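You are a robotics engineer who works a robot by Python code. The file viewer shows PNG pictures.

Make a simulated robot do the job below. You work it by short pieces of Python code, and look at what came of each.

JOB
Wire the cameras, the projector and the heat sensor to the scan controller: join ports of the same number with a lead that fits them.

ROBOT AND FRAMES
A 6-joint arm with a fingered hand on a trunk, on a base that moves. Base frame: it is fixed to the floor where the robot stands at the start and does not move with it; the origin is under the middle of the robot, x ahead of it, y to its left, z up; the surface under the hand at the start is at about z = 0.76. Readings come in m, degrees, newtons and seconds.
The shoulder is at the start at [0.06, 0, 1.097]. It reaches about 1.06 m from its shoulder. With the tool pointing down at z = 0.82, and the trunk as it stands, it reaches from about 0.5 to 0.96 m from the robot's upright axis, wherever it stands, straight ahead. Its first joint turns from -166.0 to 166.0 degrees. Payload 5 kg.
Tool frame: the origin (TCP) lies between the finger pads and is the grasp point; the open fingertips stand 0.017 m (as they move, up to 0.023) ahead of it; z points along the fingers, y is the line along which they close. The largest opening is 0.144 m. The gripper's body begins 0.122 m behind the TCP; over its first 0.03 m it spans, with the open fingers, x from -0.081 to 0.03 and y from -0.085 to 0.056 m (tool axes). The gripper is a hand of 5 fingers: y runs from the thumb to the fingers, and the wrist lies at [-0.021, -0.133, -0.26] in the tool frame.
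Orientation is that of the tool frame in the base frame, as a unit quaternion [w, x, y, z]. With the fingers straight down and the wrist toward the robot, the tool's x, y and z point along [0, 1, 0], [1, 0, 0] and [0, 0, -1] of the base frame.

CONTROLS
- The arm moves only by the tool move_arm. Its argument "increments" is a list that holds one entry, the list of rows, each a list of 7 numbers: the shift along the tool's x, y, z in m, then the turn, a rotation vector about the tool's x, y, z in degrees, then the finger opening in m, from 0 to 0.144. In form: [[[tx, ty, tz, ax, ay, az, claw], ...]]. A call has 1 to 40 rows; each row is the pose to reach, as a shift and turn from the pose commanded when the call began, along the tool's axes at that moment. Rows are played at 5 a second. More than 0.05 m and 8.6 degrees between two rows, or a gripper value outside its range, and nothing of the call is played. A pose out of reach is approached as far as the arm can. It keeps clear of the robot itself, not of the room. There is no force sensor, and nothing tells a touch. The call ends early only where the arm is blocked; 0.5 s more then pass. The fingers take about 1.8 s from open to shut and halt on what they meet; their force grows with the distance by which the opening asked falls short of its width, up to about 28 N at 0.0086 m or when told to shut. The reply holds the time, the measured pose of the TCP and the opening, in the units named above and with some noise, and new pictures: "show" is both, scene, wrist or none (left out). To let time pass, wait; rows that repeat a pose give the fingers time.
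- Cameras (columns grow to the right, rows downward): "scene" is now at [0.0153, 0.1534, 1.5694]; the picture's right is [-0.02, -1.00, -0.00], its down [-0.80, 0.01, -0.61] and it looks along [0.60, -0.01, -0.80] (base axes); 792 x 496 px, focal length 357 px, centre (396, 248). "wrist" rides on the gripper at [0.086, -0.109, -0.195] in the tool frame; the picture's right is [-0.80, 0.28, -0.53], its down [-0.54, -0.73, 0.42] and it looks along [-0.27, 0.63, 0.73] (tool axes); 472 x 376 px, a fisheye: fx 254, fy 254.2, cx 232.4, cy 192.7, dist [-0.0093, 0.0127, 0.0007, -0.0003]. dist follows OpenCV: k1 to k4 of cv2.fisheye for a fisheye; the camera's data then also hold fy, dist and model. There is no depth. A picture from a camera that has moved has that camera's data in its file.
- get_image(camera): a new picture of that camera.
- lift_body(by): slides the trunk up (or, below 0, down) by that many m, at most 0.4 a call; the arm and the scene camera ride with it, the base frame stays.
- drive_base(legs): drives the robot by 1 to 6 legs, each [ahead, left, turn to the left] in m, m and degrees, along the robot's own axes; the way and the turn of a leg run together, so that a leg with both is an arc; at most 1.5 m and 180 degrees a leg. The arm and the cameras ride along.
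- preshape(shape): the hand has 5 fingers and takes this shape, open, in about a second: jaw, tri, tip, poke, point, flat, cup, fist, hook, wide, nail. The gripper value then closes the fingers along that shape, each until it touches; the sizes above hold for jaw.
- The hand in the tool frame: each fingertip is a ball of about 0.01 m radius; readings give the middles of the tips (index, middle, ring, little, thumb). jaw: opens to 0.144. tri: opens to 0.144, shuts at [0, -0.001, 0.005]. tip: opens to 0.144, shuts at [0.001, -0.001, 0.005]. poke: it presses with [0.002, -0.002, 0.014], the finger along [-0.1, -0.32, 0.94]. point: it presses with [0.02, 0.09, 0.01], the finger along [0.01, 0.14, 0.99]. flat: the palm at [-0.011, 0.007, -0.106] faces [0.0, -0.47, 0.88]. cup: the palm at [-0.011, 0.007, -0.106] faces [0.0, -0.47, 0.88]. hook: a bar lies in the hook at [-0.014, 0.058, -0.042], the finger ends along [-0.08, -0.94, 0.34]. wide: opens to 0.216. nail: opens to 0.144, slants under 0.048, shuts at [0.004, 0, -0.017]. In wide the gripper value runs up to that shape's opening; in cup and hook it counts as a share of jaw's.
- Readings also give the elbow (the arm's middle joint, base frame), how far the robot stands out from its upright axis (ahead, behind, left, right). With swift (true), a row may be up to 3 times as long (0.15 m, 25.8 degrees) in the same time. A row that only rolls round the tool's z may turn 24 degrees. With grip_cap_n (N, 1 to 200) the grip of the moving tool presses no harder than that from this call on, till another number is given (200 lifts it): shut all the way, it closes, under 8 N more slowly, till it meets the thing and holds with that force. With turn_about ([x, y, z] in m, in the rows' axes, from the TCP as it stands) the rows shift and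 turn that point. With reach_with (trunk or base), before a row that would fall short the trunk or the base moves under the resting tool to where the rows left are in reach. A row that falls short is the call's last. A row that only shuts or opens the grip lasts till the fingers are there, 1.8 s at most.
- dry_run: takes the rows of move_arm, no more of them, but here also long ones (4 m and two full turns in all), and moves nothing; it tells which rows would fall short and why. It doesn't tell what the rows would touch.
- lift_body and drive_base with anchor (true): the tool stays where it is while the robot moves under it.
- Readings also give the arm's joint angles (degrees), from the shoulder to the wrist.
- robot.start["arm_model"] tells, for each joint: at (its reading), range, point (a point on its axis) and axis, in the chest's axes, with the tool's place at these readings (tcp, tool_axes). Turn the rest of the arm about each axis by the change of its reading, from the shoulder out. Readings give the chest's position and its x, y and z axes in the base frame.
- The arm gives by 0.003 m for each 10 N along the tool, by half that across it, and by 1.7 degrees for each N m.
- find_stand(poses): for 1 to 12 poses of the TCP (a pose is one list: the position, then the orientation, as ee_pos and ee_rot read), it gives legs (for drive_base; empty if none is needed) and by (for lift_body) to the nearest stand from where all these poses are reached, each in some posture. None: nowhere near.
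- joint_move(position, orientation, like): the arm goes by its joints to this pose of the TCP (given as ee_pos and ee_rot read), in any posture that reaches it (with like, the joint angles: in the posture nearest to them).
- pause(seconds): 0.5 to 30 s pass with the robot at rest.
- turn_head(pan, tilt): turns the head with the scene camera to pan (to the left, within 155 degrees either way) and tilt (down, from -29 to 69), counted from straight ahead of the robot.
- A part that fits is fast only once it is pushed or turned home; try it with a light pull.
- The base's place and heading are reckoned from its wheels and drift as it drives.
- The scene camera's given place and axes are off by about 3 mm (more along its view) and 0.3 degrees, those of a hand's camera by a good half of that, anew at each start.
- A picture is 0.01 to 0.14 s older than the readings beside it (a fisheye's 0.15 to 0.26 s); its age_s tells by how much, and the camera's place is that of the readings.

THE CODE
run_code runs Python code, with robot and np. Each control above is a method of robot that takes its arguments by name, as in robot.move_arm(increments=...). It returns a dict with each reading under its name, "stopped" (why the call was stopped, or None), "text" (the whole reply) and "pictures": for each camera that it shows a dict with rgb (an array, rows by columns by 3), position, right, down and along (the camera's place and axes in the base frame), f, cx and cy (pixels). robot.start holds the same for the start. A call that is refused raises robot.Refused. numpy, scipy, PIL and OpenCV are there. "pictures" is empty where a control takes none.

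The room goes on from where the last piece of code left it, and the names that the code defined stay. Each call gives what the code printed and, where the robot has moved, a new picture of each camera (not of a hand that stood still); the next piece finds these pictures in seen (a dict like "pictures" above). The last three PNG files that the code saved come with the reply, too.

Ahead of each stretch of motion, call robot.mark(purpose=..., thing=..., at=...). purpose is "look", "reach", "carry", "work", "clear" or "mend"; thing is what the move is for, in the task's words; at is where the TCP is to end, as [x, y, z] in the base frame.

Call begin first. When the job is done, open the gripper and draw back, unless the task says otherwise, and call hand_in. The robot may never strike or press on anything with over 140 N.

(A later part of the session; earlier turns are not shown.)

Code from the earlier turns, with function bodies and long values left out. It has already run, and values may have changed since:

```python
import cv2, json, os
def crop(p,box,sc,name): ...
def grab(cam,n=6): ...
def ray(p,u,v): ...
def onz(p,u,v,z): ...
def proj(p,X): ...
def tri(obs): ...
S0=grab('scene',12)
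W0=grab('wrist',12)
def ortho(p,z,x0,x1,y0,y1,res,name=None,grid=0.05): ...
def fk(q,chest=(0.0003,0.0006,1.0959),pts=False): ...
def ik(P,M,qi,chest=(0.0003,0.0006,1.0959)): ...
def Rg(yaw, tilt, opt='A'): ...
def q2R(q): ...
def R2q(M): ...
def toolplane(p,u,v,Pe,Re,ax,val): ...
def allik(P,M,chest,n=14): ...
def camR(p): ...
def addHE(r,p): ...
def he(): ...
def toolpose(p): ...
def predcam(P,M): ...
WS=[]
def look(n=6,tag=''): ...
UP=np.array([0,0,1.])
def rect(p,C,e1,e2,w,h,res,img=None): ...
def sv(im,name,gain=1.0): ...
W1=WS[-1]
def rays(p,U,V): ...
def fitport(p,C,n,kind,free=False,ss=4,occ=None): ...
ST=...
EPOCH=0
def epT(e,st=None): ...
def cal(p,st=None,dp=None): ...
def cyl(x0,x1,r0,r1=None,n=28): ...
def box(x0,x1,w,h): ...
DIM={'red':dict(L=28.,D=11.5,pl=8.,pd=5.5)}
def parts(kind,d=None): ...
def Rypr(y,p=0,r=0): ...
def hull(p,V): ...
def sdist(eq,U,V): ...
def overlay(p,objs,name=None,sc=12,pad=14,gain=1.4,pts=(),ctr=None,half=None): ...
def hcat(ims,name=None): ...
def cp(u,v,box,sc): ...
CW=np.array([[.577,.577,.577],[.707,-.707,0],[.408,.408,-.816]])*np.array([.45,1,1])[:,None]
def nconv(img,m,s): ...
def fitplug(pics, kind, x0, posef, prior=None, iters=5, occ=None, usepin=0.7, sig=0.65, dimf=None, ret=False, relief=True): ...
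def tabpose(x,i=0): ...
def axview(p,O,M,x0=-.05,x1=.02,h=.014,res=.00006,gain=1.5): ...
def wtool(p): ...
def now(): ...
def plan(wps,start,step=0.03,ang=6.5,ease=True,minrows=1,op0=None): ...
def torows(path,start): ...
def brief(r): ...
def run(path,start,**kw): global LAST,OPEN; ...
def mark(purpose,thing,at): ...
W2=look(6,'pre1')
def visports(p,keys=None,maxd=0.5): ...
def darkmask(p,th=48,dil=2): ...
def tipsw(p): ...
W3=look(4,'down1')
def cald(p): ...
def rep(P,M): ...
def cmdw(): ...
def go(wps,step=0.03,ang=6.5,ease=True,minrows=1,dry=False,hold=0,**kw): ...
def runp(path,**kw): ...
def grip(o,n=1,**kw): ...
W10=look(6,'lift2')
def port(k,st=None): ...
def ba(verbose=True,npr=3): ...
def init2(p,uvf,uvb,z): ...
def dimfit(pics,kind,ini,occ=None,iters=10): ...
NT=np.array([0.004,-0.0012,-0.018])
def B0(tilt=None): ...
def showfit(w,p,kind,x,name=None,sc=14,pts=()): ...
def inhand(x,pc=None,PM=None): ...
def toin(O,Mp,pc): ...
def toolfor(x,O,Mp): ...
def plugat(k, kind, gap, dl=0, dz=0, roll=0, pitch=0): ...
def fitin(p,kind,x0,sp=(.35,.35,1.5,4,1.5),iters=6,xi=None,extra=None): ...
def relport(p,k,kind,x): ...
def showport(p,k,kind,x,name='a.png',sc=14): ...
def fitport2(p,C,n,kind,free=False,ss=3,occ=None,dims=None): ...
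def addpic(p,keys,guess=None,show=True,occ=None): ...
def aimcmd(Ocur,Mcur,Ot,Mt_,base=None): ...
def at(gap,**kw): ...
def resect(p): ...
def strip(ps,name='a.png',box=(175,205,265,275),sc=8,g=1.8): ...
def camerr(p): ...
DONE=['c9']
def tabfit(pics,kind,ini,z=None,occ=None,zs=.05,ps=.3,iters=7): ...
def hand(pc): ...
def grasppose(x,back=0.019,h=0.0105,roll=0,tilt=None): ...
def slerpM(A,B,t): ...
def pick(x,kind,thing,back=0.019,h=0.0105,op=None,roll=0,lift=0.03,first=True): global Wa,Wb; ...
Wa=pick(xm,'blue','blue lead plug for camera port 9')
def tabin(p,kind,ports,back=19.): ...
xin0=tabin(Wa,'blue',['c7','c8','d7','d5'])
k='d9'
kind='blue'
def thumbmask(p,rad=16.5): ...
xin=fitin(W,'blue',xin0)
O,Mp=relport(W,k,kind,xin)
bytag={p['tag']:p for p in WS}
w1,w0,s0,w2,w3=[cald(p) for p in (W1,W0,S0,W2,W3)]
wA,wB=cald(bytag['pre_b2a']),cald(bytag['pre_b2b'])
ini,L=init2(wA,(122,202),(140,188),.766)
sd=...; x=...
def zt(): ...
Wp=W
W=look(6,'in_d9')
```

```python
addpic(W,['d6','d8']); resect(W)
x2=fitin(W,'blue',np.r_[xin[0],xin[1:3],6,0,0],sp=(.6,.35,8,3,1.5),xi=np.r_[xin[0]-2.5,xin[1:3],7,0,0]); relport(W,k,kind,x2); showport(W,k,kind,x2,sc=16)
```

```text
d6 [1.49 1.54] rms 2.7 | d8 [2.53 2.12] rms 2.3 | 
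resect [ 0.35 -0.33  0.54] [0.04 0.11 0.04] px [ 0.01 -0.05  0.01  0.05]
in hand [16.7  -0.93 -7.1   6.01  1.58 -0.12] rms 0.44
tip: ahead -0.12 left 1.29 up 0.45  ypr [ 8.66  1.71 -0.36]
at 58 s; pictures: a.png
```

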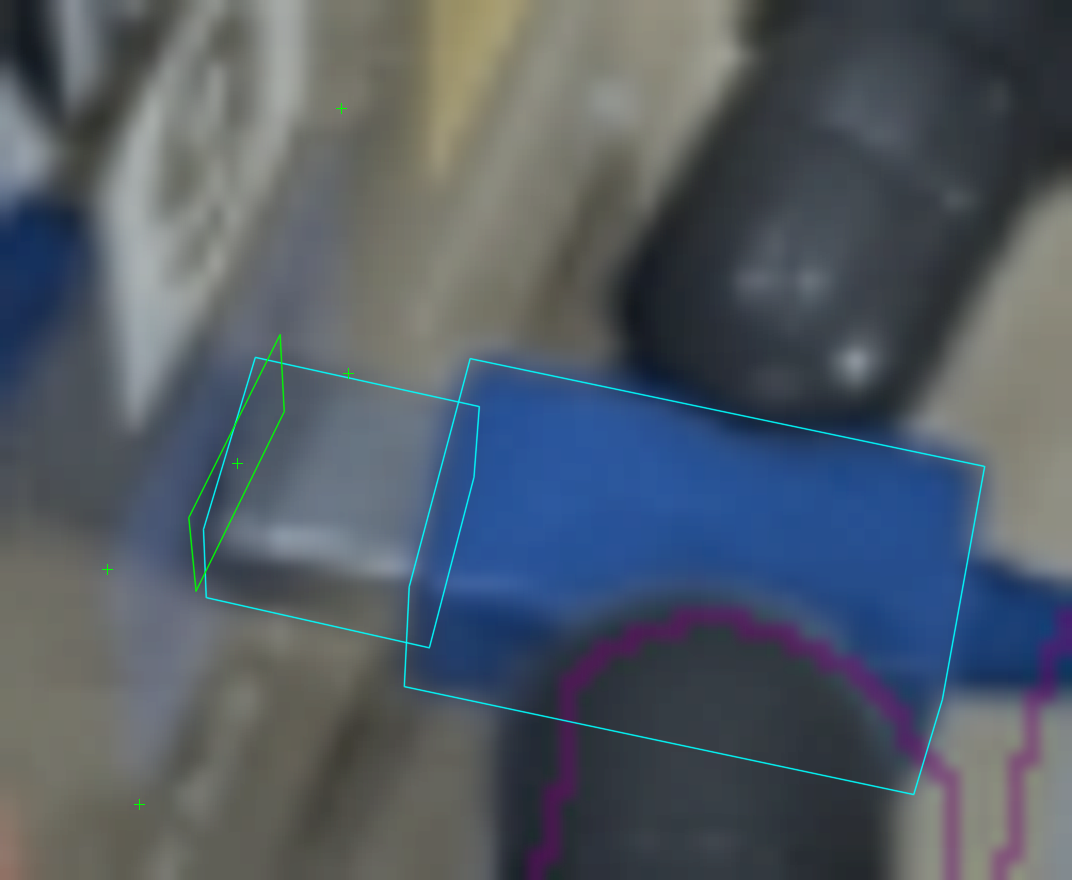

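```python
mark('mend','blue lead plug into camera port 9',at(0.0015)[0])
runp([(*at(g),0.0) for g in (-.003,0,.0015)])
W=look(6,'back_d9'); camerr(W); addpic(W,['d6','d8']); resect(W)
x2=fitin(W,'blue',np.r_[xin[0],xin[1:3],0,0,0],sp=(.6,.35,4,3,1.5),xi=np.r_[xin[0]-.5,xin[1:3],0,0,0]); O,Mp=relport(W,k,kind,x2); showport(W,k,kind,x2,sc=16)
```

```text
t 59.5 stopped None pos [0.6921, -0.5047, 0.8075] open 0.0109 tips [0.0036, 0.0157, -0.0158] [0.0065, -0.0173, -0.0183] q [35.1, 50.4, 0.0, 85.8, 98.1, -23.3, -22.2] trunk [-0.506, 0.084]
  meas-cmd mm [ 0.7 -0.6 -0.5] deg [-0.03 -0.   -0.05]
cam-cmd: ahead -0.4 left 1.1 up 0.1 rot [ 0.07  0.03 -0.24]
d6 [-0.27 -1.64] rms 2.6 | d8 [-1.12 -2.03] rms 2.5 | 
resect [-0.14 -0.19 -0.05] [ 0.06 -0.05 -0.01] px [ 0.    0.01 -0.01 -0.02]
in hand [18.04 -0.31 -7.12 -4.19  0.85 -0.02] rms 0.49
tip: ahead -2.61 left 0.62 up 0.29  ypr [-1.4   1.07 -0.22]
at 60 s; pictures: scene, wrist, a.png
```

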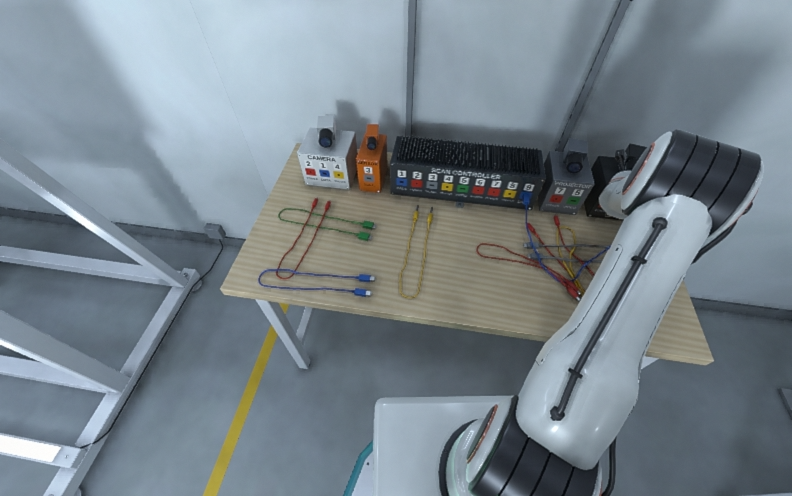

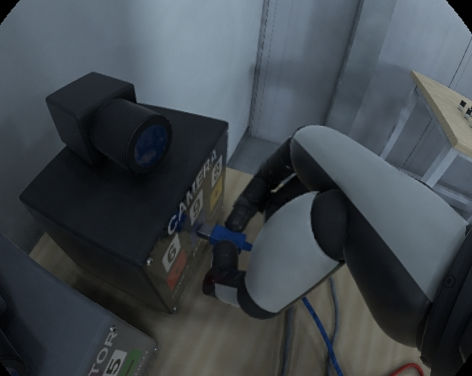

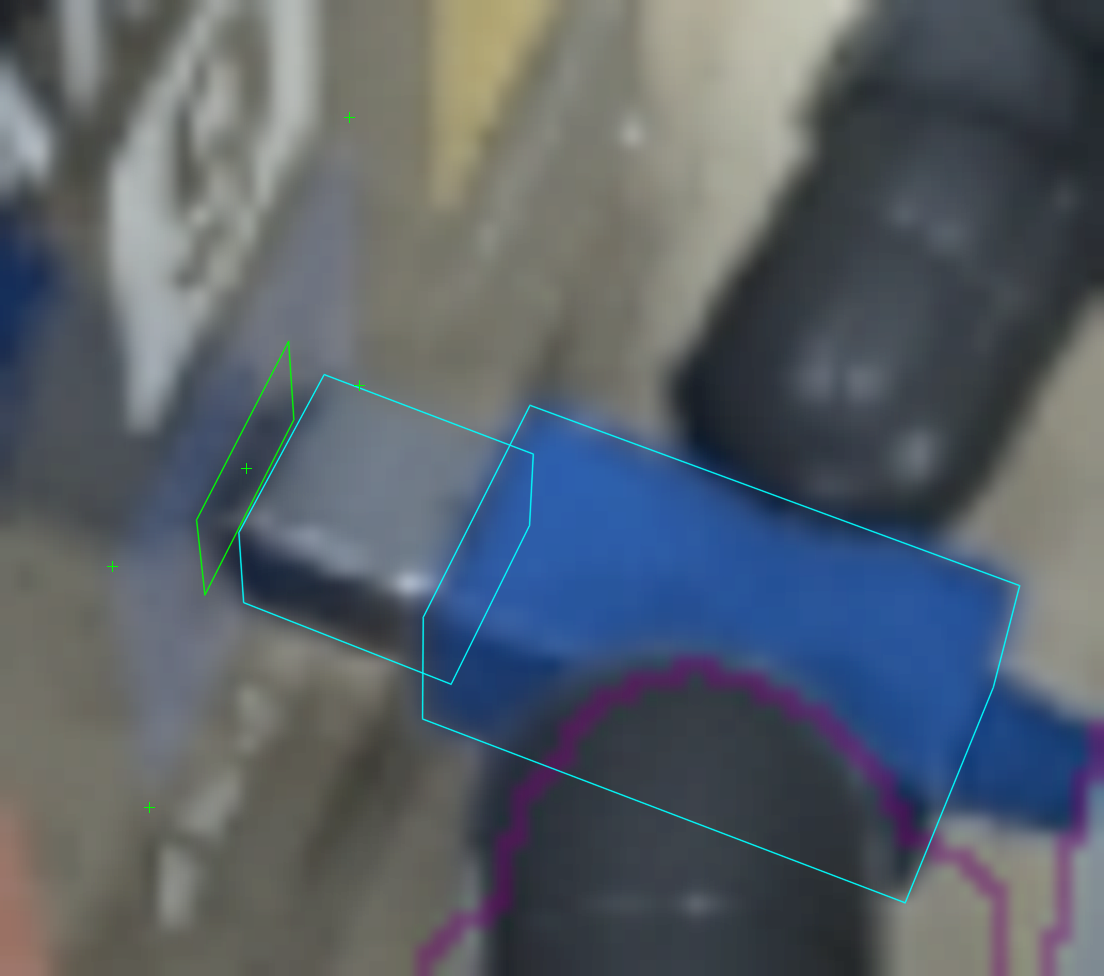

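```python
def thumbmask(p,rad=16.5):
    P,M=toolpose(p); c=proj(p,P+M@p['tips'][4])
    def cap(r,c=c):
        m=np.zeros(p['rgb'].shape[:2],np.uint8); cv2.line(m,tuple(np.round(c).astype(int).tolist()),(int(c[0]-2),int(c[1]+40)),1,int(2*r)); return m
    g=p['rgb'].astype(float); ref=np.median(g[int(c[1])-2:int(c[1])+8,int(c[0])-4:int(c[0])+5].reshape(-1,3),0)
    sim=(np.linalg.norm((g-ref)@CW.T,axis=-1)<9).astype(float)
    best=None
    for du in range(-4,5):
        for dv in range(-4,5):
            cc=c+[du,dv]; t=np.radians(np.arange(-170,-9,10))
            pts=lambda r:sim[np.round(cc[1]+r*np.sin(t)).astype(int),np.round(cc[0]+r*np.cos(t)).astype(int)].sum()
            s=pts(10)+pts(11)-pts(13.5)-pts(14.5)-0.15*(du*du+dv*dv)
            if best is None or s>best[0]: best=(s,cc)
    m=cap(14.5,best[1]); p['thumb']=best[1]
    cv2.fillPoly(m,[np.array([[247,300],[246,270],[250,248],[258,226],[275,206],[300,190],[340,190],[340,300]])],1)
    return m>0
x2=fitin(W,'blue',np.r_[xin[0],xin[1:3],0,0,0],sp=(.6,.35,4,3,1.5),xi=x2); O,Mp=relport(W,k,kind,x2)
REF=(O,Mp,cmdw())
mark('work','blue lead plug into camera port 9',at(-0.012)[0])
runp([(*at(g,dl=-.0004,dz=-.0002),0.0) for g in (.002,.0008,-.0005,-.002,-.0035,-.005)])
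Wp=W; W=look(6,'in_d9b'); camerr(W); strip([Wp,W]);
```

```text
in hand [18.04 -0.31 -7.12 -4.18  0.88 -0.  ] rms 0.5
tip: ahead -2.61 left 0.63 up 0.30  ypr [-1.38  1.1  -0.2 ]
t 61.2 stopped None pos [0.6975, -0.5063, 0.8077] open 0.011 tips [0.0036, 0.0157, -0.0158] [0.0047, -0.0167, -0.0184] q [35.4, 51.3, 0.0, 83.4, 104.4, -22.4, -30.9] trunk [-0.506, 0.084]
  meas-cmd mm [-0.9  0.6 -0.3] deg [ 0.08  0.01 -0.01]
cam-cmd: ahead -0.1 left 0.6 up 1.4 rot [ 0.17  0.04 -0.07]
at 61 s; pictures: scene, wrist, a.png
```

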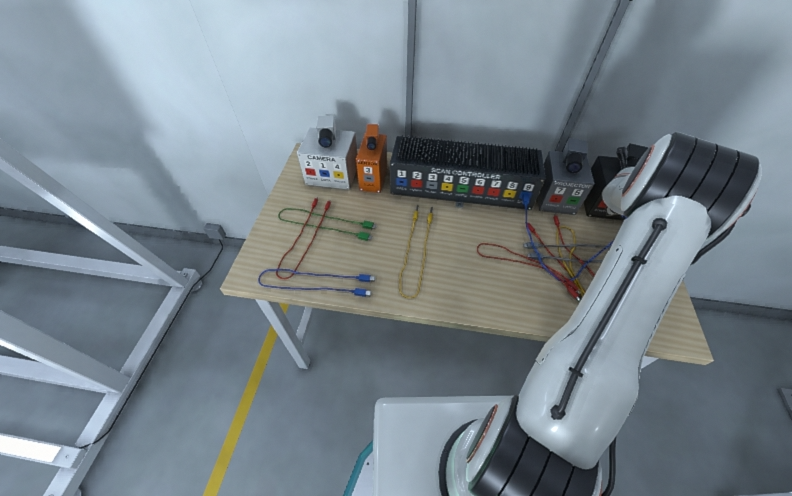

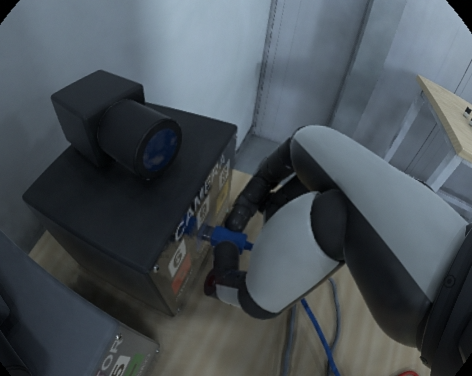

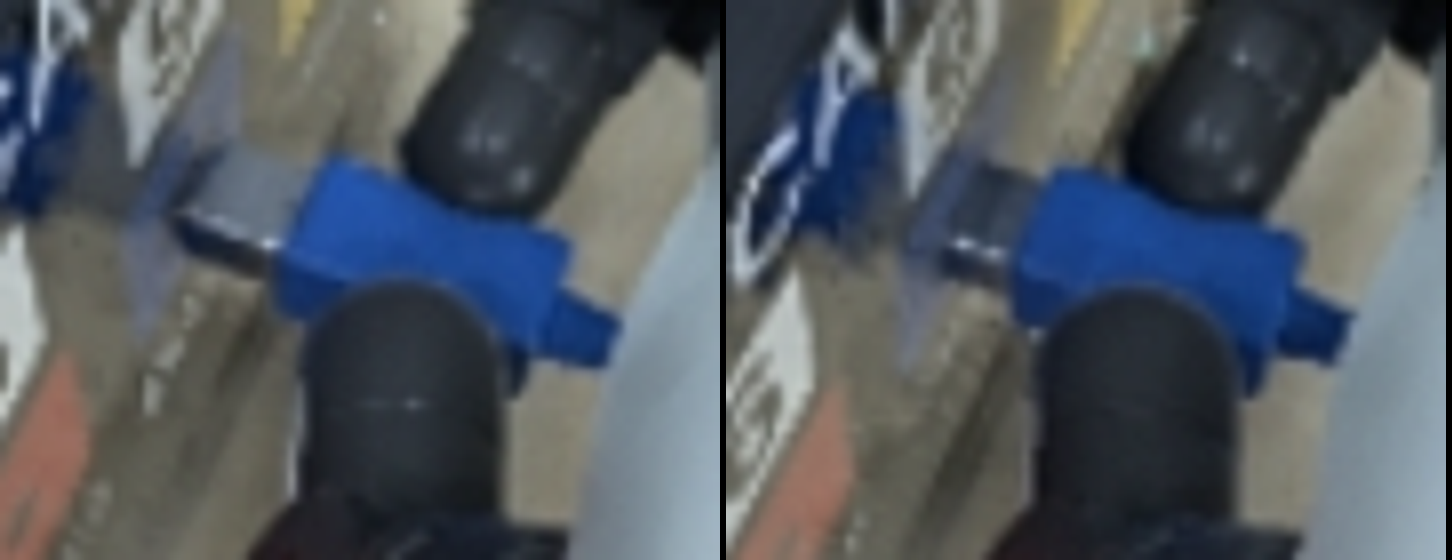

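```python
def home(over=0.008,start=-0.005,dl0=-.0004,dz0=0,pull=True,**kw):
    global W
    pl=DIM[kind]['pl']*1e-3; end=-(pl+over); m=max(3,int(np.ceil((start-end)/0.0028)))
    runp([(*at(start+(end-start)*t,dl=dl0+.0018*t,dz=dz0+.0005*t,**kw),0.0) for t in np.arange(1,m+1)/m])
    Wh=look(4,'home_'+k); camerr(Wh); W=Wh
    if not pull: strip([Wh]); return
    runp([(*at(g,dl=dl0+dl,dz=dz0,**kw),0.0) for g,dl in ((end+.003,.0012),(-pl-.002,.0007),(-pl,.0005),(-pl+.0015,.0005),(-pl+.003,.0005))],grip_cap_n=3)
    W=look(4,'pull_'+k); camerr(W); strip([Wh,W])
home()
```

```text
t 62.6 stopped None pos [0.7075, -0.5083, 0.809] open 0.0109 tips [0.0056, 0.0152, -0.016] [0.0034, -0.0165, -0.0191] q [34.9, 52.6, 0.0, 80.8, 108.3, -23.3, -34.1] trunk [-0.506, 0.084]
  meas-cmd mm [-6.  -0.6  0.3] deg [ 0.14  0.01 -0.23]
cam-cmd: ahead -5.5 left -1.7 up 0.2 rot [ 0.19 -0.02 -0.31]
t 64.1 stopped None pos [0.7048, -0.5077, 0.8088] open 0.0111 tips [0.0039, 0.0149, -0.0157] [0.0039, -0.0179, -0.0177] q [35.2, 52.0, 0.0, 81.9, 106.5, -22.6, -32.9] trunk [-0.506, 0.084]
  meas-cmd mm [ 2.3 -0.6  0.6] deg [ 0.08  0.01 -0.01]
cam-cmd: ahead 1.8 left -0.4 up 1.1 rot [ 0.25 -0.   -0.01]
at 64 s; pictures: scene, wrist, a.png
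```

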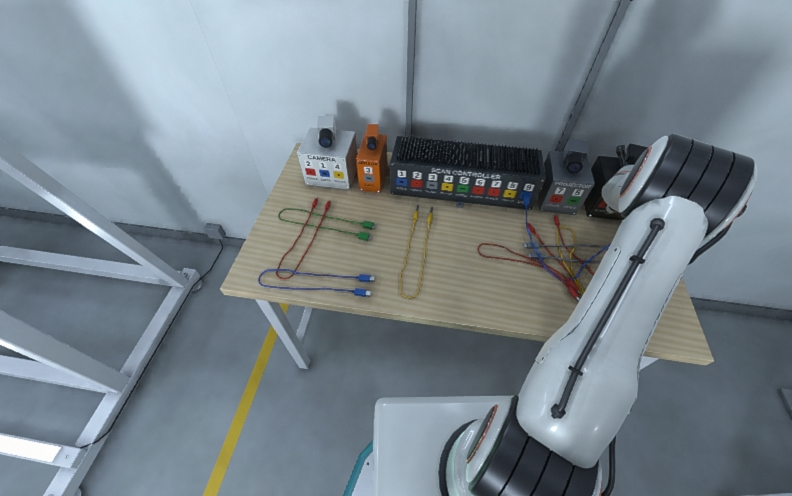

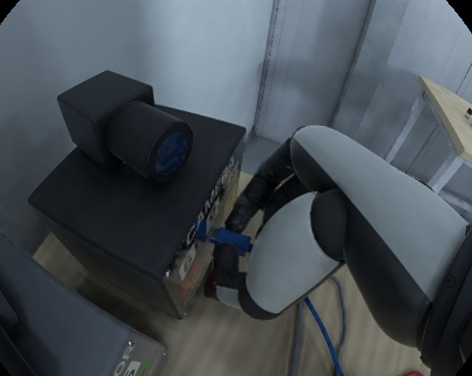

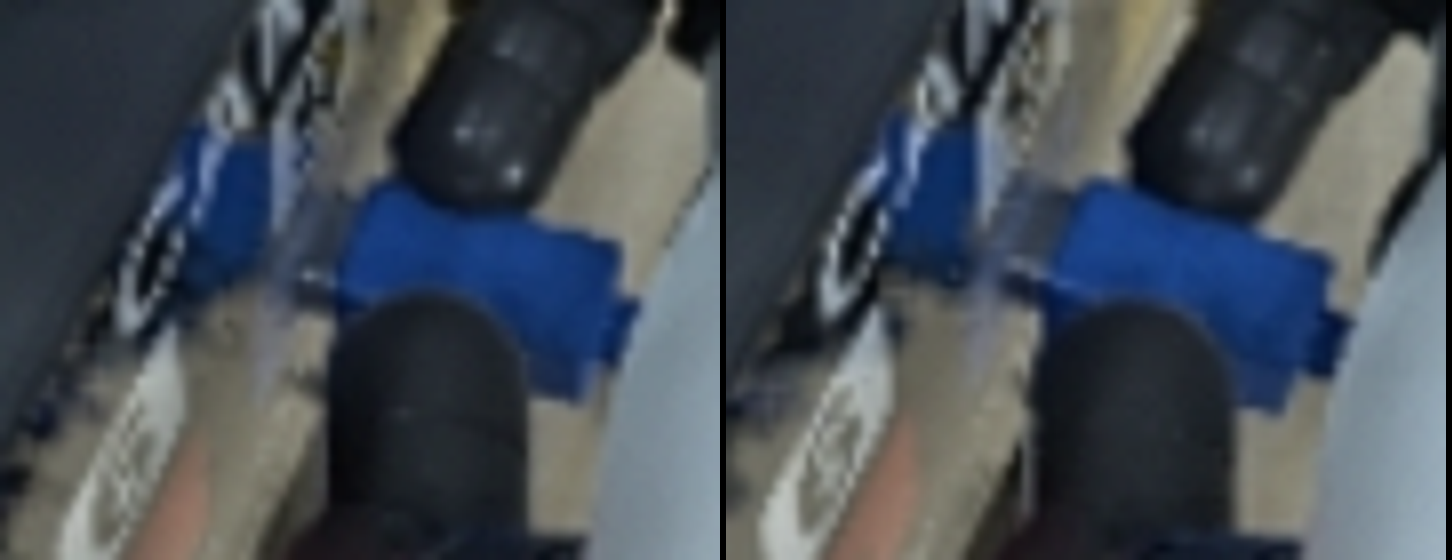

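```python
def insock(x,k):
    # x: gap of body front to plate (mm), left, up at the plate, yaw, pitch, roll
    C,n=port(k); l=np.cross(UP,n); Mp=Rypr(np.degrees(np.arctan2(n[1],n[0]))+x[3],x[4],x[5])
    return C+(l*x[1]+UP*x[2]-Mp[:,0]*x[0])*1e-3,Mp
def fitsock(p,k,kind,gap,name=None,sp=(.3,.3,4,8,4),usepin=0.,mask=True,sc=14):
    w=cald(p); C,n=port(k); U,V=np.meshgrid(np.arange(w['rgb'].shape[1]),np.arange(w['rgb'].shape[0])); l=np.cross(UP,n)
    a,b=proj(w,np.array([C+l*.01+UP*.006,C-l*.01+UP*.006])); t=(b-a)/np.linalg.norm(b-a); nn=np.array([t[1],-t[0]]); nn*=np.sign((proj(w,C+n*.01)-a)@nn)
    occ=((U-a[0])*nn[0]+(V-a[1])*nn[1])>-1
    if mask: occ|=thumbmask(p)
    x,sd,rms=fitplug([w],kind,[gap,0,0,0,0,0],lambda x,i:insock(x,k),prior=lambda x:x[1:]/np.array(sp)*2.5,iters=9,occ=[occ],usepin=usepin)
    print('socket: gap,left,up,ypr',x.round(2),'sd',sd.round(2),'in hand',toin(*insock(x,k),w).round(2))
    return x,overlay(w,[(kind,*insock(x,k))],name,sc=sc,pad=6,gain=1.7)
ims=[]
for p,g in ((WS[-3],8),(WS[-2],6),(WS[-1],6)):
    addpic(p,['d6','d8']); resect(p); x,im=fitsock(p,'d9','blue',g,sc=9); ims.append(im)
hcat(ims,'a.png');
```

```text
d6 [1.66 3.84] rms 3.0 | d8 [3.6  4.31] rms 2.8 | 
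resect [ 0.53 -0.01  0.29] [-0.01  0.14 -0.01] px [ 0.02 -0.02  0.    0.02]
socket: gap,left,up,ypr [ 9.18 -0.08  0.01  2.48 -1.98 -1.33] sd [0.06 0.09 0.11 0.39 0.6  1.34] in hand [17.02 -0.23 -6.87 -1.75 -0.92 -1.5 ]
d6 [0.94 2.16] rms 3.5 | d8 [2.23 0.72] rms 5.9 | 
resect [ 0.36 -0.16 -1.7 ] [ 0.2   0.07 -0.13] px [-0.03  0.18  0.04 -0.21]
socket: gap,left,up,ypr [ 4.67 -0.03  0.03  7.48 -1.32 -0.25] sd [0.09 0.1  0.11 0.58 0.99 1.24] in hand [11.69 -1.23 -8.87  3.35 -0.36 -0.33]
d6 [-1.99 -4.11] rms 3.4 | d8 [-4.47 -4.23] rms 3.0 | 
resect [-0.6   0.18  0.43] [-0.09 -0.15  0.04] px [ 0.01 -0.05 -0.03  0.06]
socket: gap,left,up,ypr [ 4.91  0.15 -0.16  2.82  2.69 -1.77] sd [0.09 0.11 0.16 0.56 0.99 1.31] in hand [13.46 -0.38 -8.22 -1.58  3.49 -2.19]
at 64 s; pictures: a.png
```

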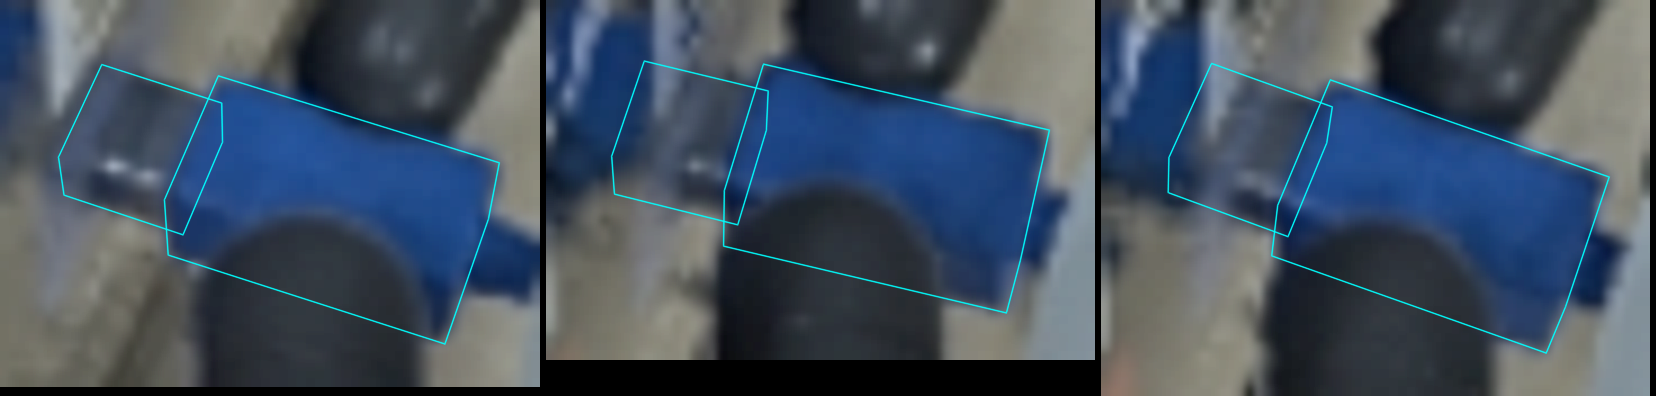

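```python
w=cald(W); Ph,Mh=hand(w); OFF=(Ph,Mh,cmdw())
C,n=port(k); lft=np.cross(UP,n)
def sockcmd(gap,xi,dl=0,dz=0,yaw=0,pitch=0,roll=0):
    # command that puts a plug, held as xi, square in the socket with its body 'gap' from the plate; yaw/pitch turn the hand about the pinch
    O,Mp=insock([gap*1e3,0,0,0,0,roll],k); x=np.array(xi,float).copy(); x[3]-=yaw; x[4]-=pitch
    P,M=toolfor(x,O,Mp); return P+lft*dl+UP*dz+BIAS,M
BIAS=np.zeros(3)
xi=np.array([21,-0.5,-7.0,0,0,0])
print('cmd-hand',(cmdw()[0]-Ph)@np.stack([n,lft,UP],1)*1e3,'new-cmd',(sockcmd(.0049,xi)[0]-cmdw()[0])@np.stack([n,lft,UP],1)*1e3)
mark('mend','blue lead plug in camera port 9',sockcmd(.0049,xi)[0])
P,M=cmdw(); P2,M2=sockcmd(.0049,xi,dl=.0003,dz=-.0008)
runp([(P+n*.001,M,0.018),(P+n*.001,M,0.018),((P+P2)/2,slerpM(M,M2,.5),0.018),(P2,M2,0.018)],grip_cap_n=200)
W1_=look(4,'regrip_open'); addpic(W1_,['d6','d8']); resect(W1_); x,im1=fitsock(W1_,k,kind,5,sc=10)
grip(0.0,1,grip_cap_n=200)
W=look(4,'regrip'); addpic(W,['d6','d8']); resect(W); x,im2=fitsock(W,k,kind,5,sc=10); camerr(W); hcat([im1,im2],'a.png');
```

```text
cmd-hand [-2.81172643 -0.22155798 -0.43802245] new-cmd [-4.67566615  0.60778623  0.32018058]
t 65.4 stopped None pos [0.6986, -0.5037, 0.8075] open 0.0176 tips [0.0043, 0.0198, -0.0147] [0.0028, -0.0209, -0.0179] q [34.1, 51.7, 0.0, 83.0, 105.8, -26.5, -25.8] trunk [-0.506, 0.084]
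  meas-cmd mm [ 0.6  1.7 -0.2] deg [ 0.16 -0.04 -0.05]
d6 [-1.36 -2.95] rms 3.4 | d8 [-3.13 -3.28] rms 3.0 | 
resect [-0.4   0.09  0.12] [-0.04 -0.11  0.01] px [ 0.   -0.01 -0.02  0.02]
socket: gap,left,up,ypr [ 5.23  0.07 -0.06  1.41  1.61  0.14] sd [0.06 0.08 0.12 0.36 0.57 1.16] in hand [20.23 -1.49 -8.16  1.36  1.66 -0.16]
t 66.5 stopped None pos [0.6987, -0.5036, 0.807] open 0.0104 tips [0.0033, 0.0145, -0.0156] [0.0032, -0.0167, -0.0176] q [34.1, 51.8, 0.0, 82.9, 106.1, -26.5, -26.0] trunk [-0.506, 0.084]
  meas-cmd mm [ 0.7  1.8 -0.7] deg [ 0.19  0.21 -0.04]
d6 [-0.75 -1.49] rms 3.6 | d8 [-1.69 -1.22] rms 3.1 | 
resect [-0.26  0.09  0.5 ] [-0.08 -0.05  0.04] px [ 0.   -0.05 -0.01  0.07]
socket: gap,left,up,ypr [ 5.26 -0.02 -0.01  0.17 -0.34 -0.57] sd [0.07 0.08 0.11 0.41 0.67 1.11] in hand [20.44 -0.99 -6.45  0.17 -0.16 -0.9 ]
cam-cmd: ahead -0.3 left -0.0 up 1.0 rot [ 0.27  0.18 -0.  ]
at 66 s; pictures: scene, wrist, a.png
```

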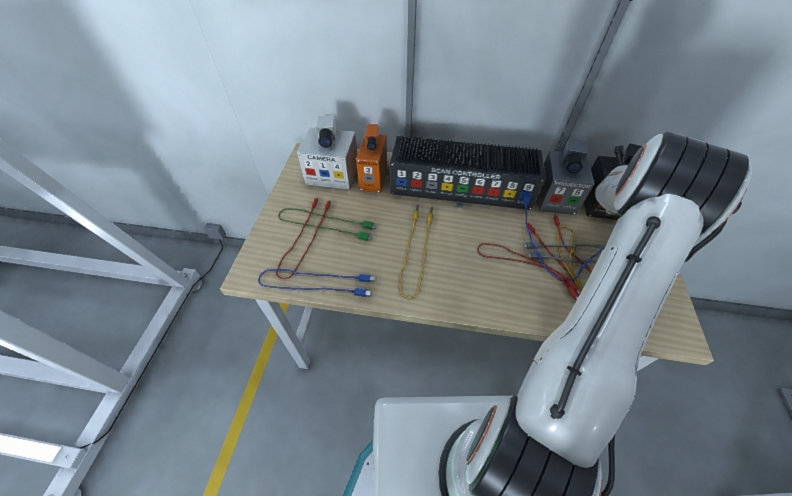

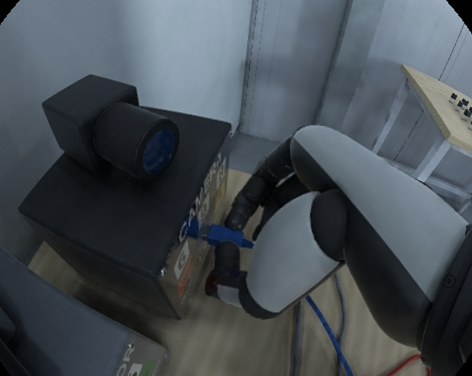

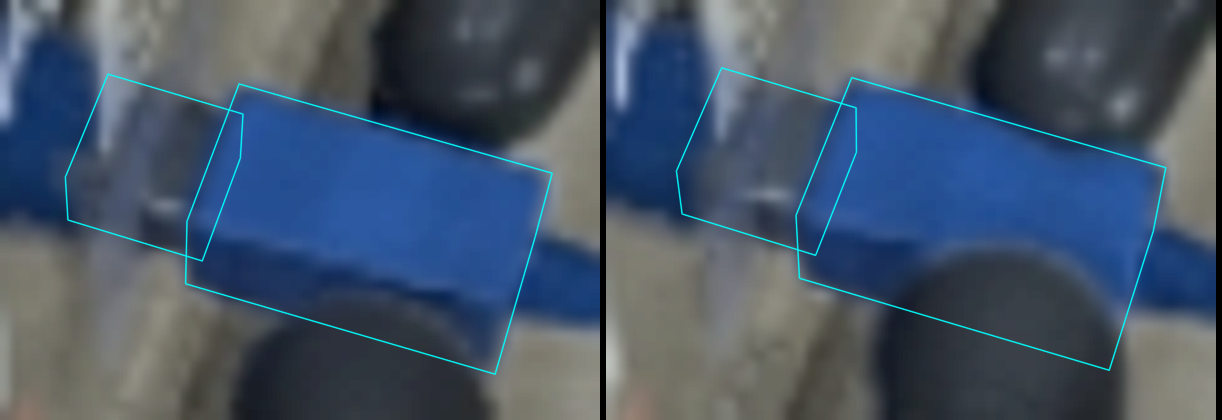

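```python
def rel(base,ahead=0,left=0,up=0,yaw=0,pitch=0,roll=0):
    # shift (mm) in port axes and turn (deg) about the pinch point
    P,M=base; n=port(k)[1]; l=np.cross(UP,n); F=np.stack([n,l,UP],1); dR=F@Rypr(yaw,pitch,roll)@F.T; c=P+M@NT
    return c+dR@(P-c)+F@np.array([ahead,left,up])*1e-3,dR@M
B=cmdw()
mark('work','blue lead plug into camera port 9',rel(B,5.3)[0])
runp([(*rel(B,9*t,2.0*t,0.2*t,-3.5*t),0.0) for t in (.25,.5,.75,1)])
W=look(4,'push_d9'); addpic(W,['d6','d8']); resect(W); x,im2=fitsock(W,k,kind,1,sc=10); camerr(W); hcat([im2,strip([W],None)],'a.png');
```

```text
t 67.8 stopped None pos [0.7026, -0.5064, 0.8078] open 0.0101 tips [0.0033, 0.0145, -0.0156] [0.0014, -0.0154, -0.0196] q [32.7, 53.1, 0.0, 80.5, 111.8, -31.3, -25.7] trunk [-0.506, 0.084]
  meas-cmd mm [-4.5 -1.1 -0.1] deg [ 0.16  0.09 -0.48]
d6 [-1.1  -4.51] rms 4.4 | d8 [-2.77 -4.83] rms 3.0 | 
resect [-0.28 -0.3  -0.54] [ 0.12 -0.05  0.03] px [-0.03  0.05  0.02 -0.07]
socket: gap,left,up,ypr [ 3.51  0.09 -0.07  1.05  1.68 -1.18] sd [0.09 0.09 0.12 0.59 0.97 1.27] in hand [18.21 -1.37 -7.31  4.98  1.79 -1.18]
cam-cmd: ahead -5.4 left -1.6 up -0.6 rot [ 0.14  0.17 -0.45]
at 68 s; pictures: scene, wrist, a.png
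```

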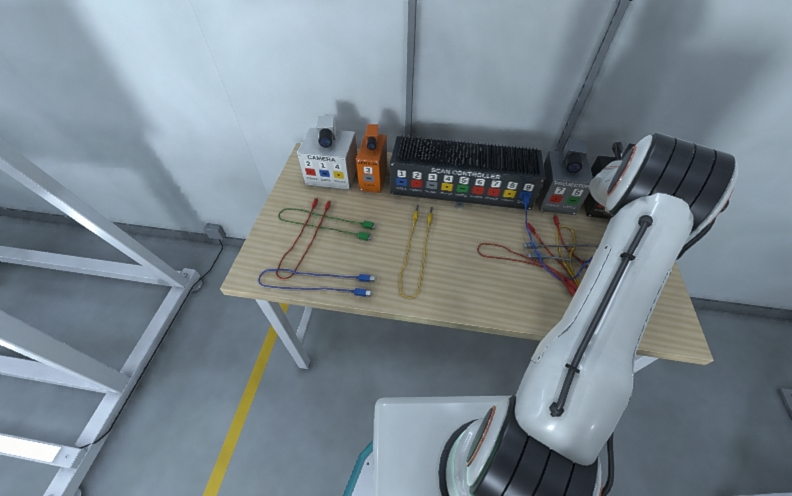

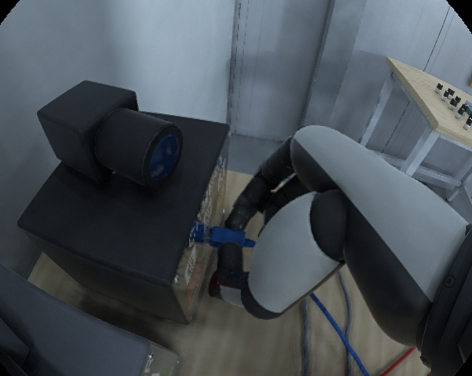

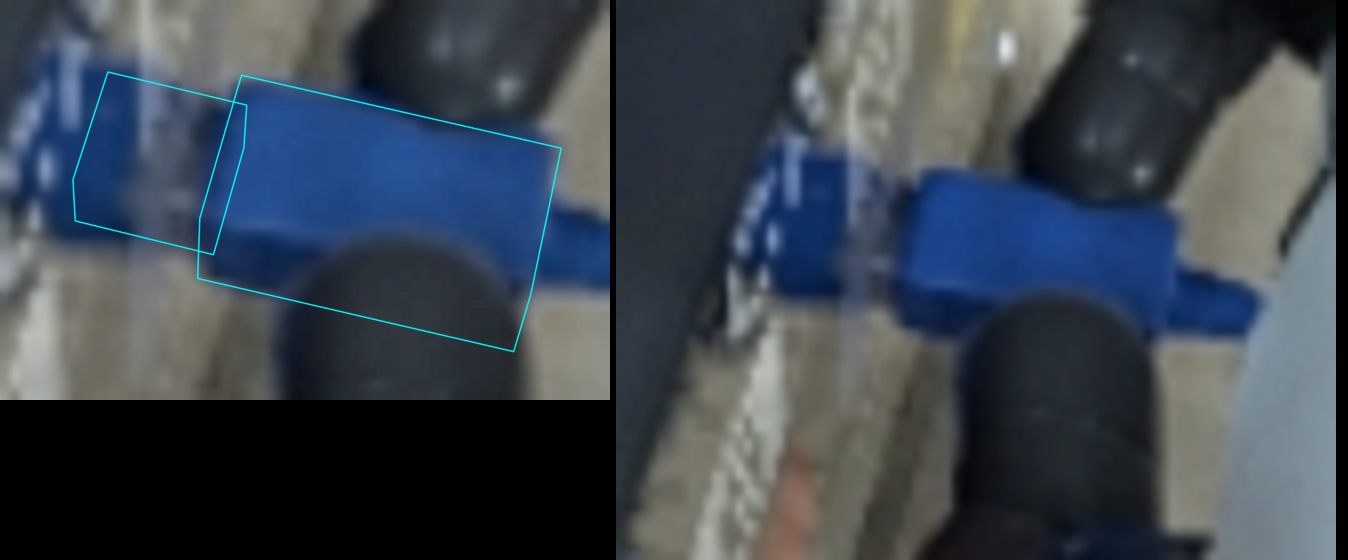

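```python
runp([(*rel(B,9+5*t,2.0+1.0*t,0.3+.4*t,-3.5-1*t),0.0) for t in (.35,.7,1)])
W=look(4,'push2_d9'); addpic(W,['d6']); resect(W); x,im2=fitsock(W,k,kind,1,sc=10); camerr(W); hcat([im2,strip([W],None)],'a.png');
```

```text
t 68.8 stopped None pos [0.7049, -0.5055, 0.8073] open 0.0102 tips [0.0033, 0.0145, -0.0156] [0.0014, -0.0154, -0.0196] q [32.2, 53.7, 0.0, 79.4, 113.5, -32.9, -25.7] trunk [-0.506, 0.084]
  meas-cmd mm [-7.2 -0.2 -1.1] deg [-0.18  0.35 -0.3 ]
d6 [-0.35  1.6 ] rms 4.5 | 
resect [ 0.    0.43 -0.16] [-0.11 -0.   -0.01] px [-0.    0.02]
socket: gap,left,up,ypr [ 0.44  0.58 -0.06 -0.62  2.32  0.57] sd [0.1  0.1  0.13 1.17 1.92 1.26] in hand [18.34 -1.63 -7.65  4.38  2.6   0.62]
cam-cmd: ahead -6.6 left -2.2 up 0.3 rot [-0.11  0.28 -0.51]
at 69 s; pictures: scene, wrist, a.png
```

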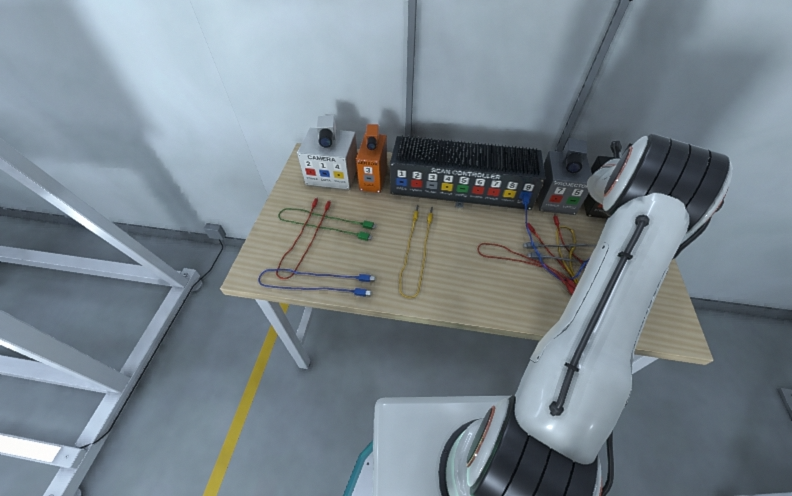

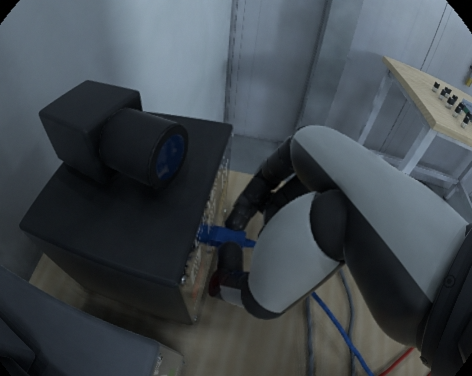

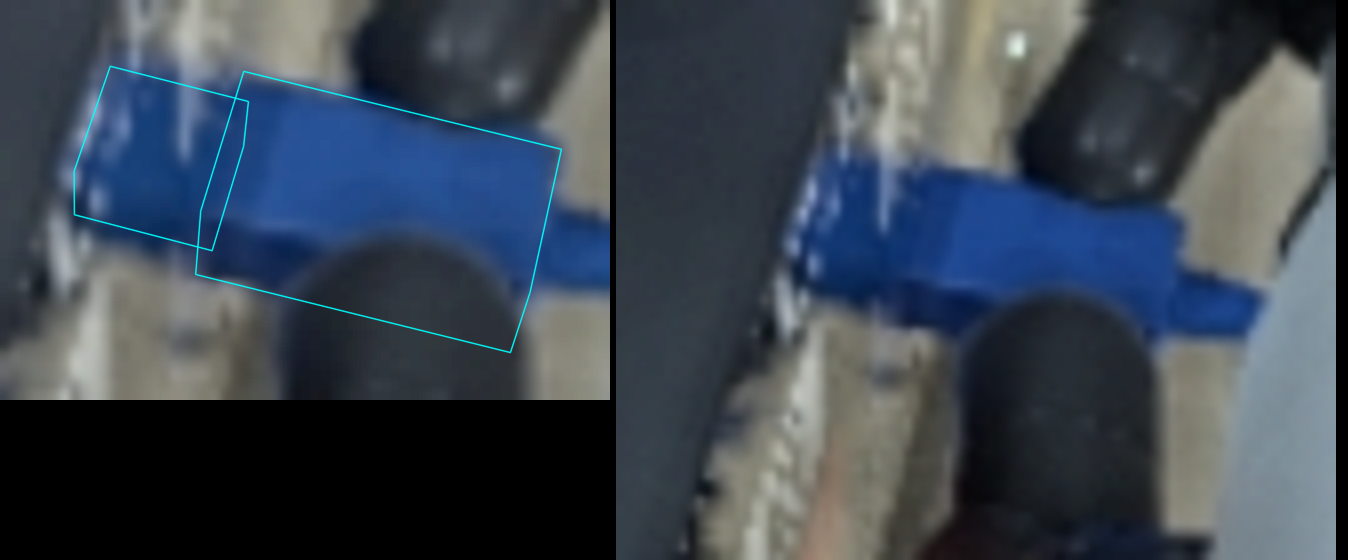

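```python
p=bytag['pull_c9']; addpic(p,['c7','c8']); resect(p); fitsock(p,'c9',kind,.5)
runp([(*rel(B,16,3.4,.8,-4.8),0.0)])
Wh=look(4,'push3_d9'); addpic(Wh,['d6']); resect(Wh); x,im1=fitsock(Wh,k,kind,.5,sc=10); camerr(Wh)
runp([(*rel(B,a,l,u,y),0.0) for a,l,u,y in ((12,2.2,.5,-3.3),(8,1,.2,-1.5),(5,.2,0,0),(3,0,0,0),(1.5,0,0,0))],grip_cap_n=3)
W=look(4,'pull2_d9'); addpic(W,['d6']); resect(W); x,im2=fitsock(W,k,kind,.5,sc=10); camerr(W); hcat([im1,im2],'a.png');
```

```text
c7 [-0.18 -0.48] rms 4.1 | c8 [-0.24 -0.24] rms 4.1 | 
resect [-0.07  0.06 -0.01] [-0.02 -0.    0.02] px [-0.01 -0.01  0.01  0.01]
socket: gap,left,up,ypr [-0.03  0.13 -0.02 -2.3  -0.99  3.18] sd [0.09 0.08 0.11 1.05 1.7  1.98] in hand [20.1  -0.55 -8.25 -0.74 -1.01  3.17]
t 69.5 stopped None pos [0.7052, -0.5055, 0.8075] open 0.0102 tips [0.0033, 0.0145, -0.0156] [0.0014, -0.0154, -0.0196] q [32.1, 53.7, 0.0, 79.4, 113.1, -33.0, -24.8] trunk [-0.506, 0.084]
  meas-cmd mm [-9.  -0.2 -1. ] deg [-0.11 -0.05 -0.45]
d6 [-0.73  0.87] rms 4.1 | 
resect [-0.06  0.48 -0.18] [-0.12 -0.02 -0.01] px [-0.    0.02]
socket: gap,left,up,ypr [ 0.23  0.67 -0.05 -0.16  3.3   1.24] sd [0.09 0.1  0.12 1.13 1.87 1.47] in hand [18.29 -1.92 -8.01  5.2   3.19  1.15]
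cam-cmd: ahead -8.3 left -2.5 up 0.3 rot [-0.05 -0.11 -0.56]
t 71.0 stopped None pos [0.7006, -0.5053, 0.8089] open 0.011 tips [0.004, 0.0156, -0.0146] [0.0034, -0.018, -0.0183] q [34.0, 51.9, 0.0, 82.7, 105.8, -26.6, -25.7] trunk [-0.506, 0.084]
  meas-cmd mm [1.1 0.4 1.2] deg [ 0.02 -0.03  0.04]
d6 [-2.02 -5.15] rms 3.7 | 
resect [-0.6  -0.03 -0.1 ] [ 0.   -0.13  0.05] px [-0.02 -0.  ]
socket: gap,left,up,ypr [-0.09  0.76 -0.06 -2.1  -0.76  1.25] sd [0.1  0.1  0.13 1.01 1.63 1.34] in hand [22.61  0.57 -5.45 -2.26 -0.88  1.11]
cam-cmd: ahead 0.8 left -0.1 up -0.5 rot [ 0.09 -0.01  0.11]
at 71 s; pictures: scene, wrist, a.png
```

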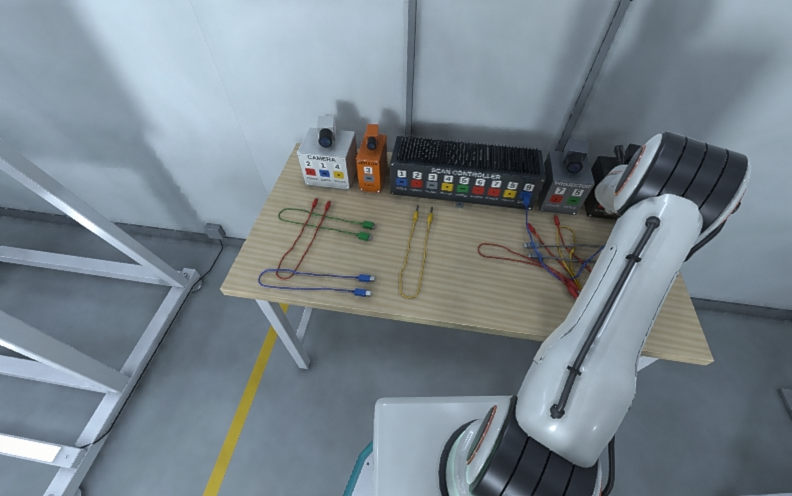

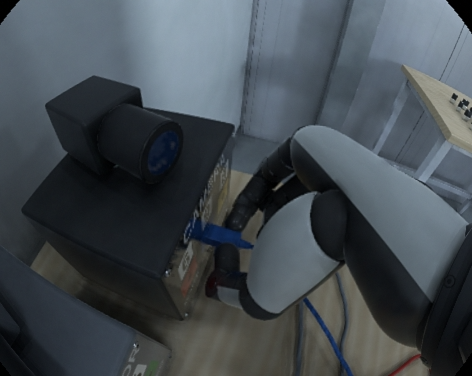

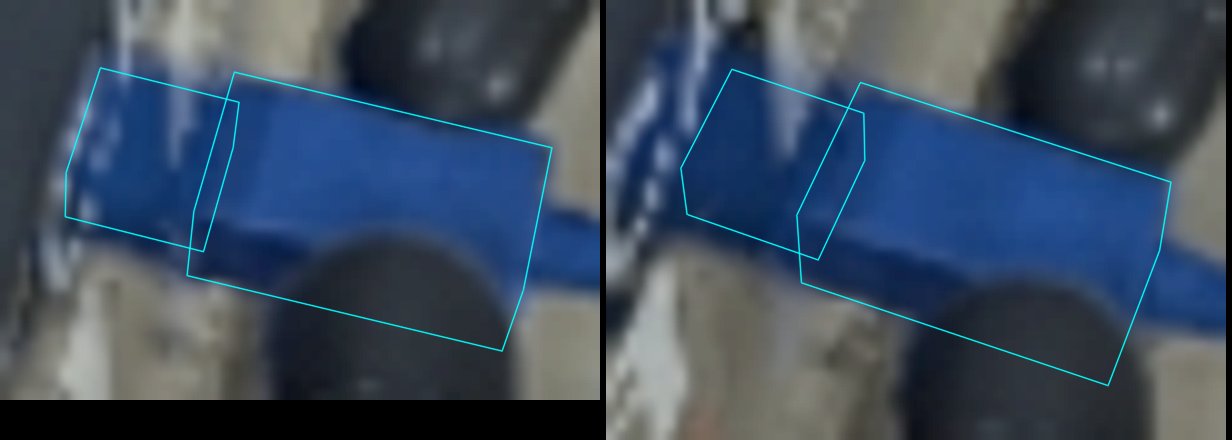

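```python
DONE.append('d9')
def release(thing,op,up=.028,back=.010):
    P,M=cmdw(); n=port(k)[1]; Q=P+UP*up-n*back
    mark('clear',thing,Q); go([(P,M,op)],grip_cap_n=200); return (Q,M,op)
wq=release('blue lead plug in camera port 9',0.024)
Pv=np.array([0.58,-0.37,0.90]); Mv=Rg(20,30)
go([wq,(Pv,Mv,0.022)],dry=True)
mark('reach','grey lead plug',Pv)
go([wq,(Pv,Mv,0.022)],step=.028)
W=look(6,'heap1'); S=grab('scene',6); S['ep']=EPOCH
crop(W,(80,180,400,376),4.5,'a.png'); crop(S,(460,180,660,330),7,'b.png')
```

```text
t 72.5 stopped None pos [0.6985, -0.5073, 0.8087] open 0.025 tips [0.0031, 0.0233, -0.0163] [0.0034, -0.0234, -0.0185] q [34.1, 51.8, 0.0, 83.0, 105.5, -26.5, -25.4] trunk [-0.506, 0.084]
  meas-cmd mm [-1.  -1.6  1. ] deg [-0.06 -0.02 -0.1 ]
10 every row is in reach
fingertips at the last pose, as now bent (base frame): [[0.583, -0.393, 0.915], [0.537, -0.38, 0.953], [0.51, -0.384, 0.953], [0.491, -0.388, 0.952], [0.567, -0.35, 0.917]]
t 75.5 stopped None pos [0.5789, -0.3694, 0.9001] open 0.0234 tips [0.0024, 0.022, -0.0157] [0.0034, -0.0234, -0.0185] q [41.3, 20.4, 0.0, 121.4, -20.1, -9.9, 65.5] trunk [-0.506, 0.084]
  meas-cmd mm [-1.1  0.6  0.1] deg [ 0.08  0.02 -0.31]
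at 76 s; pictures: scene, wrist, a.png, b.png
```

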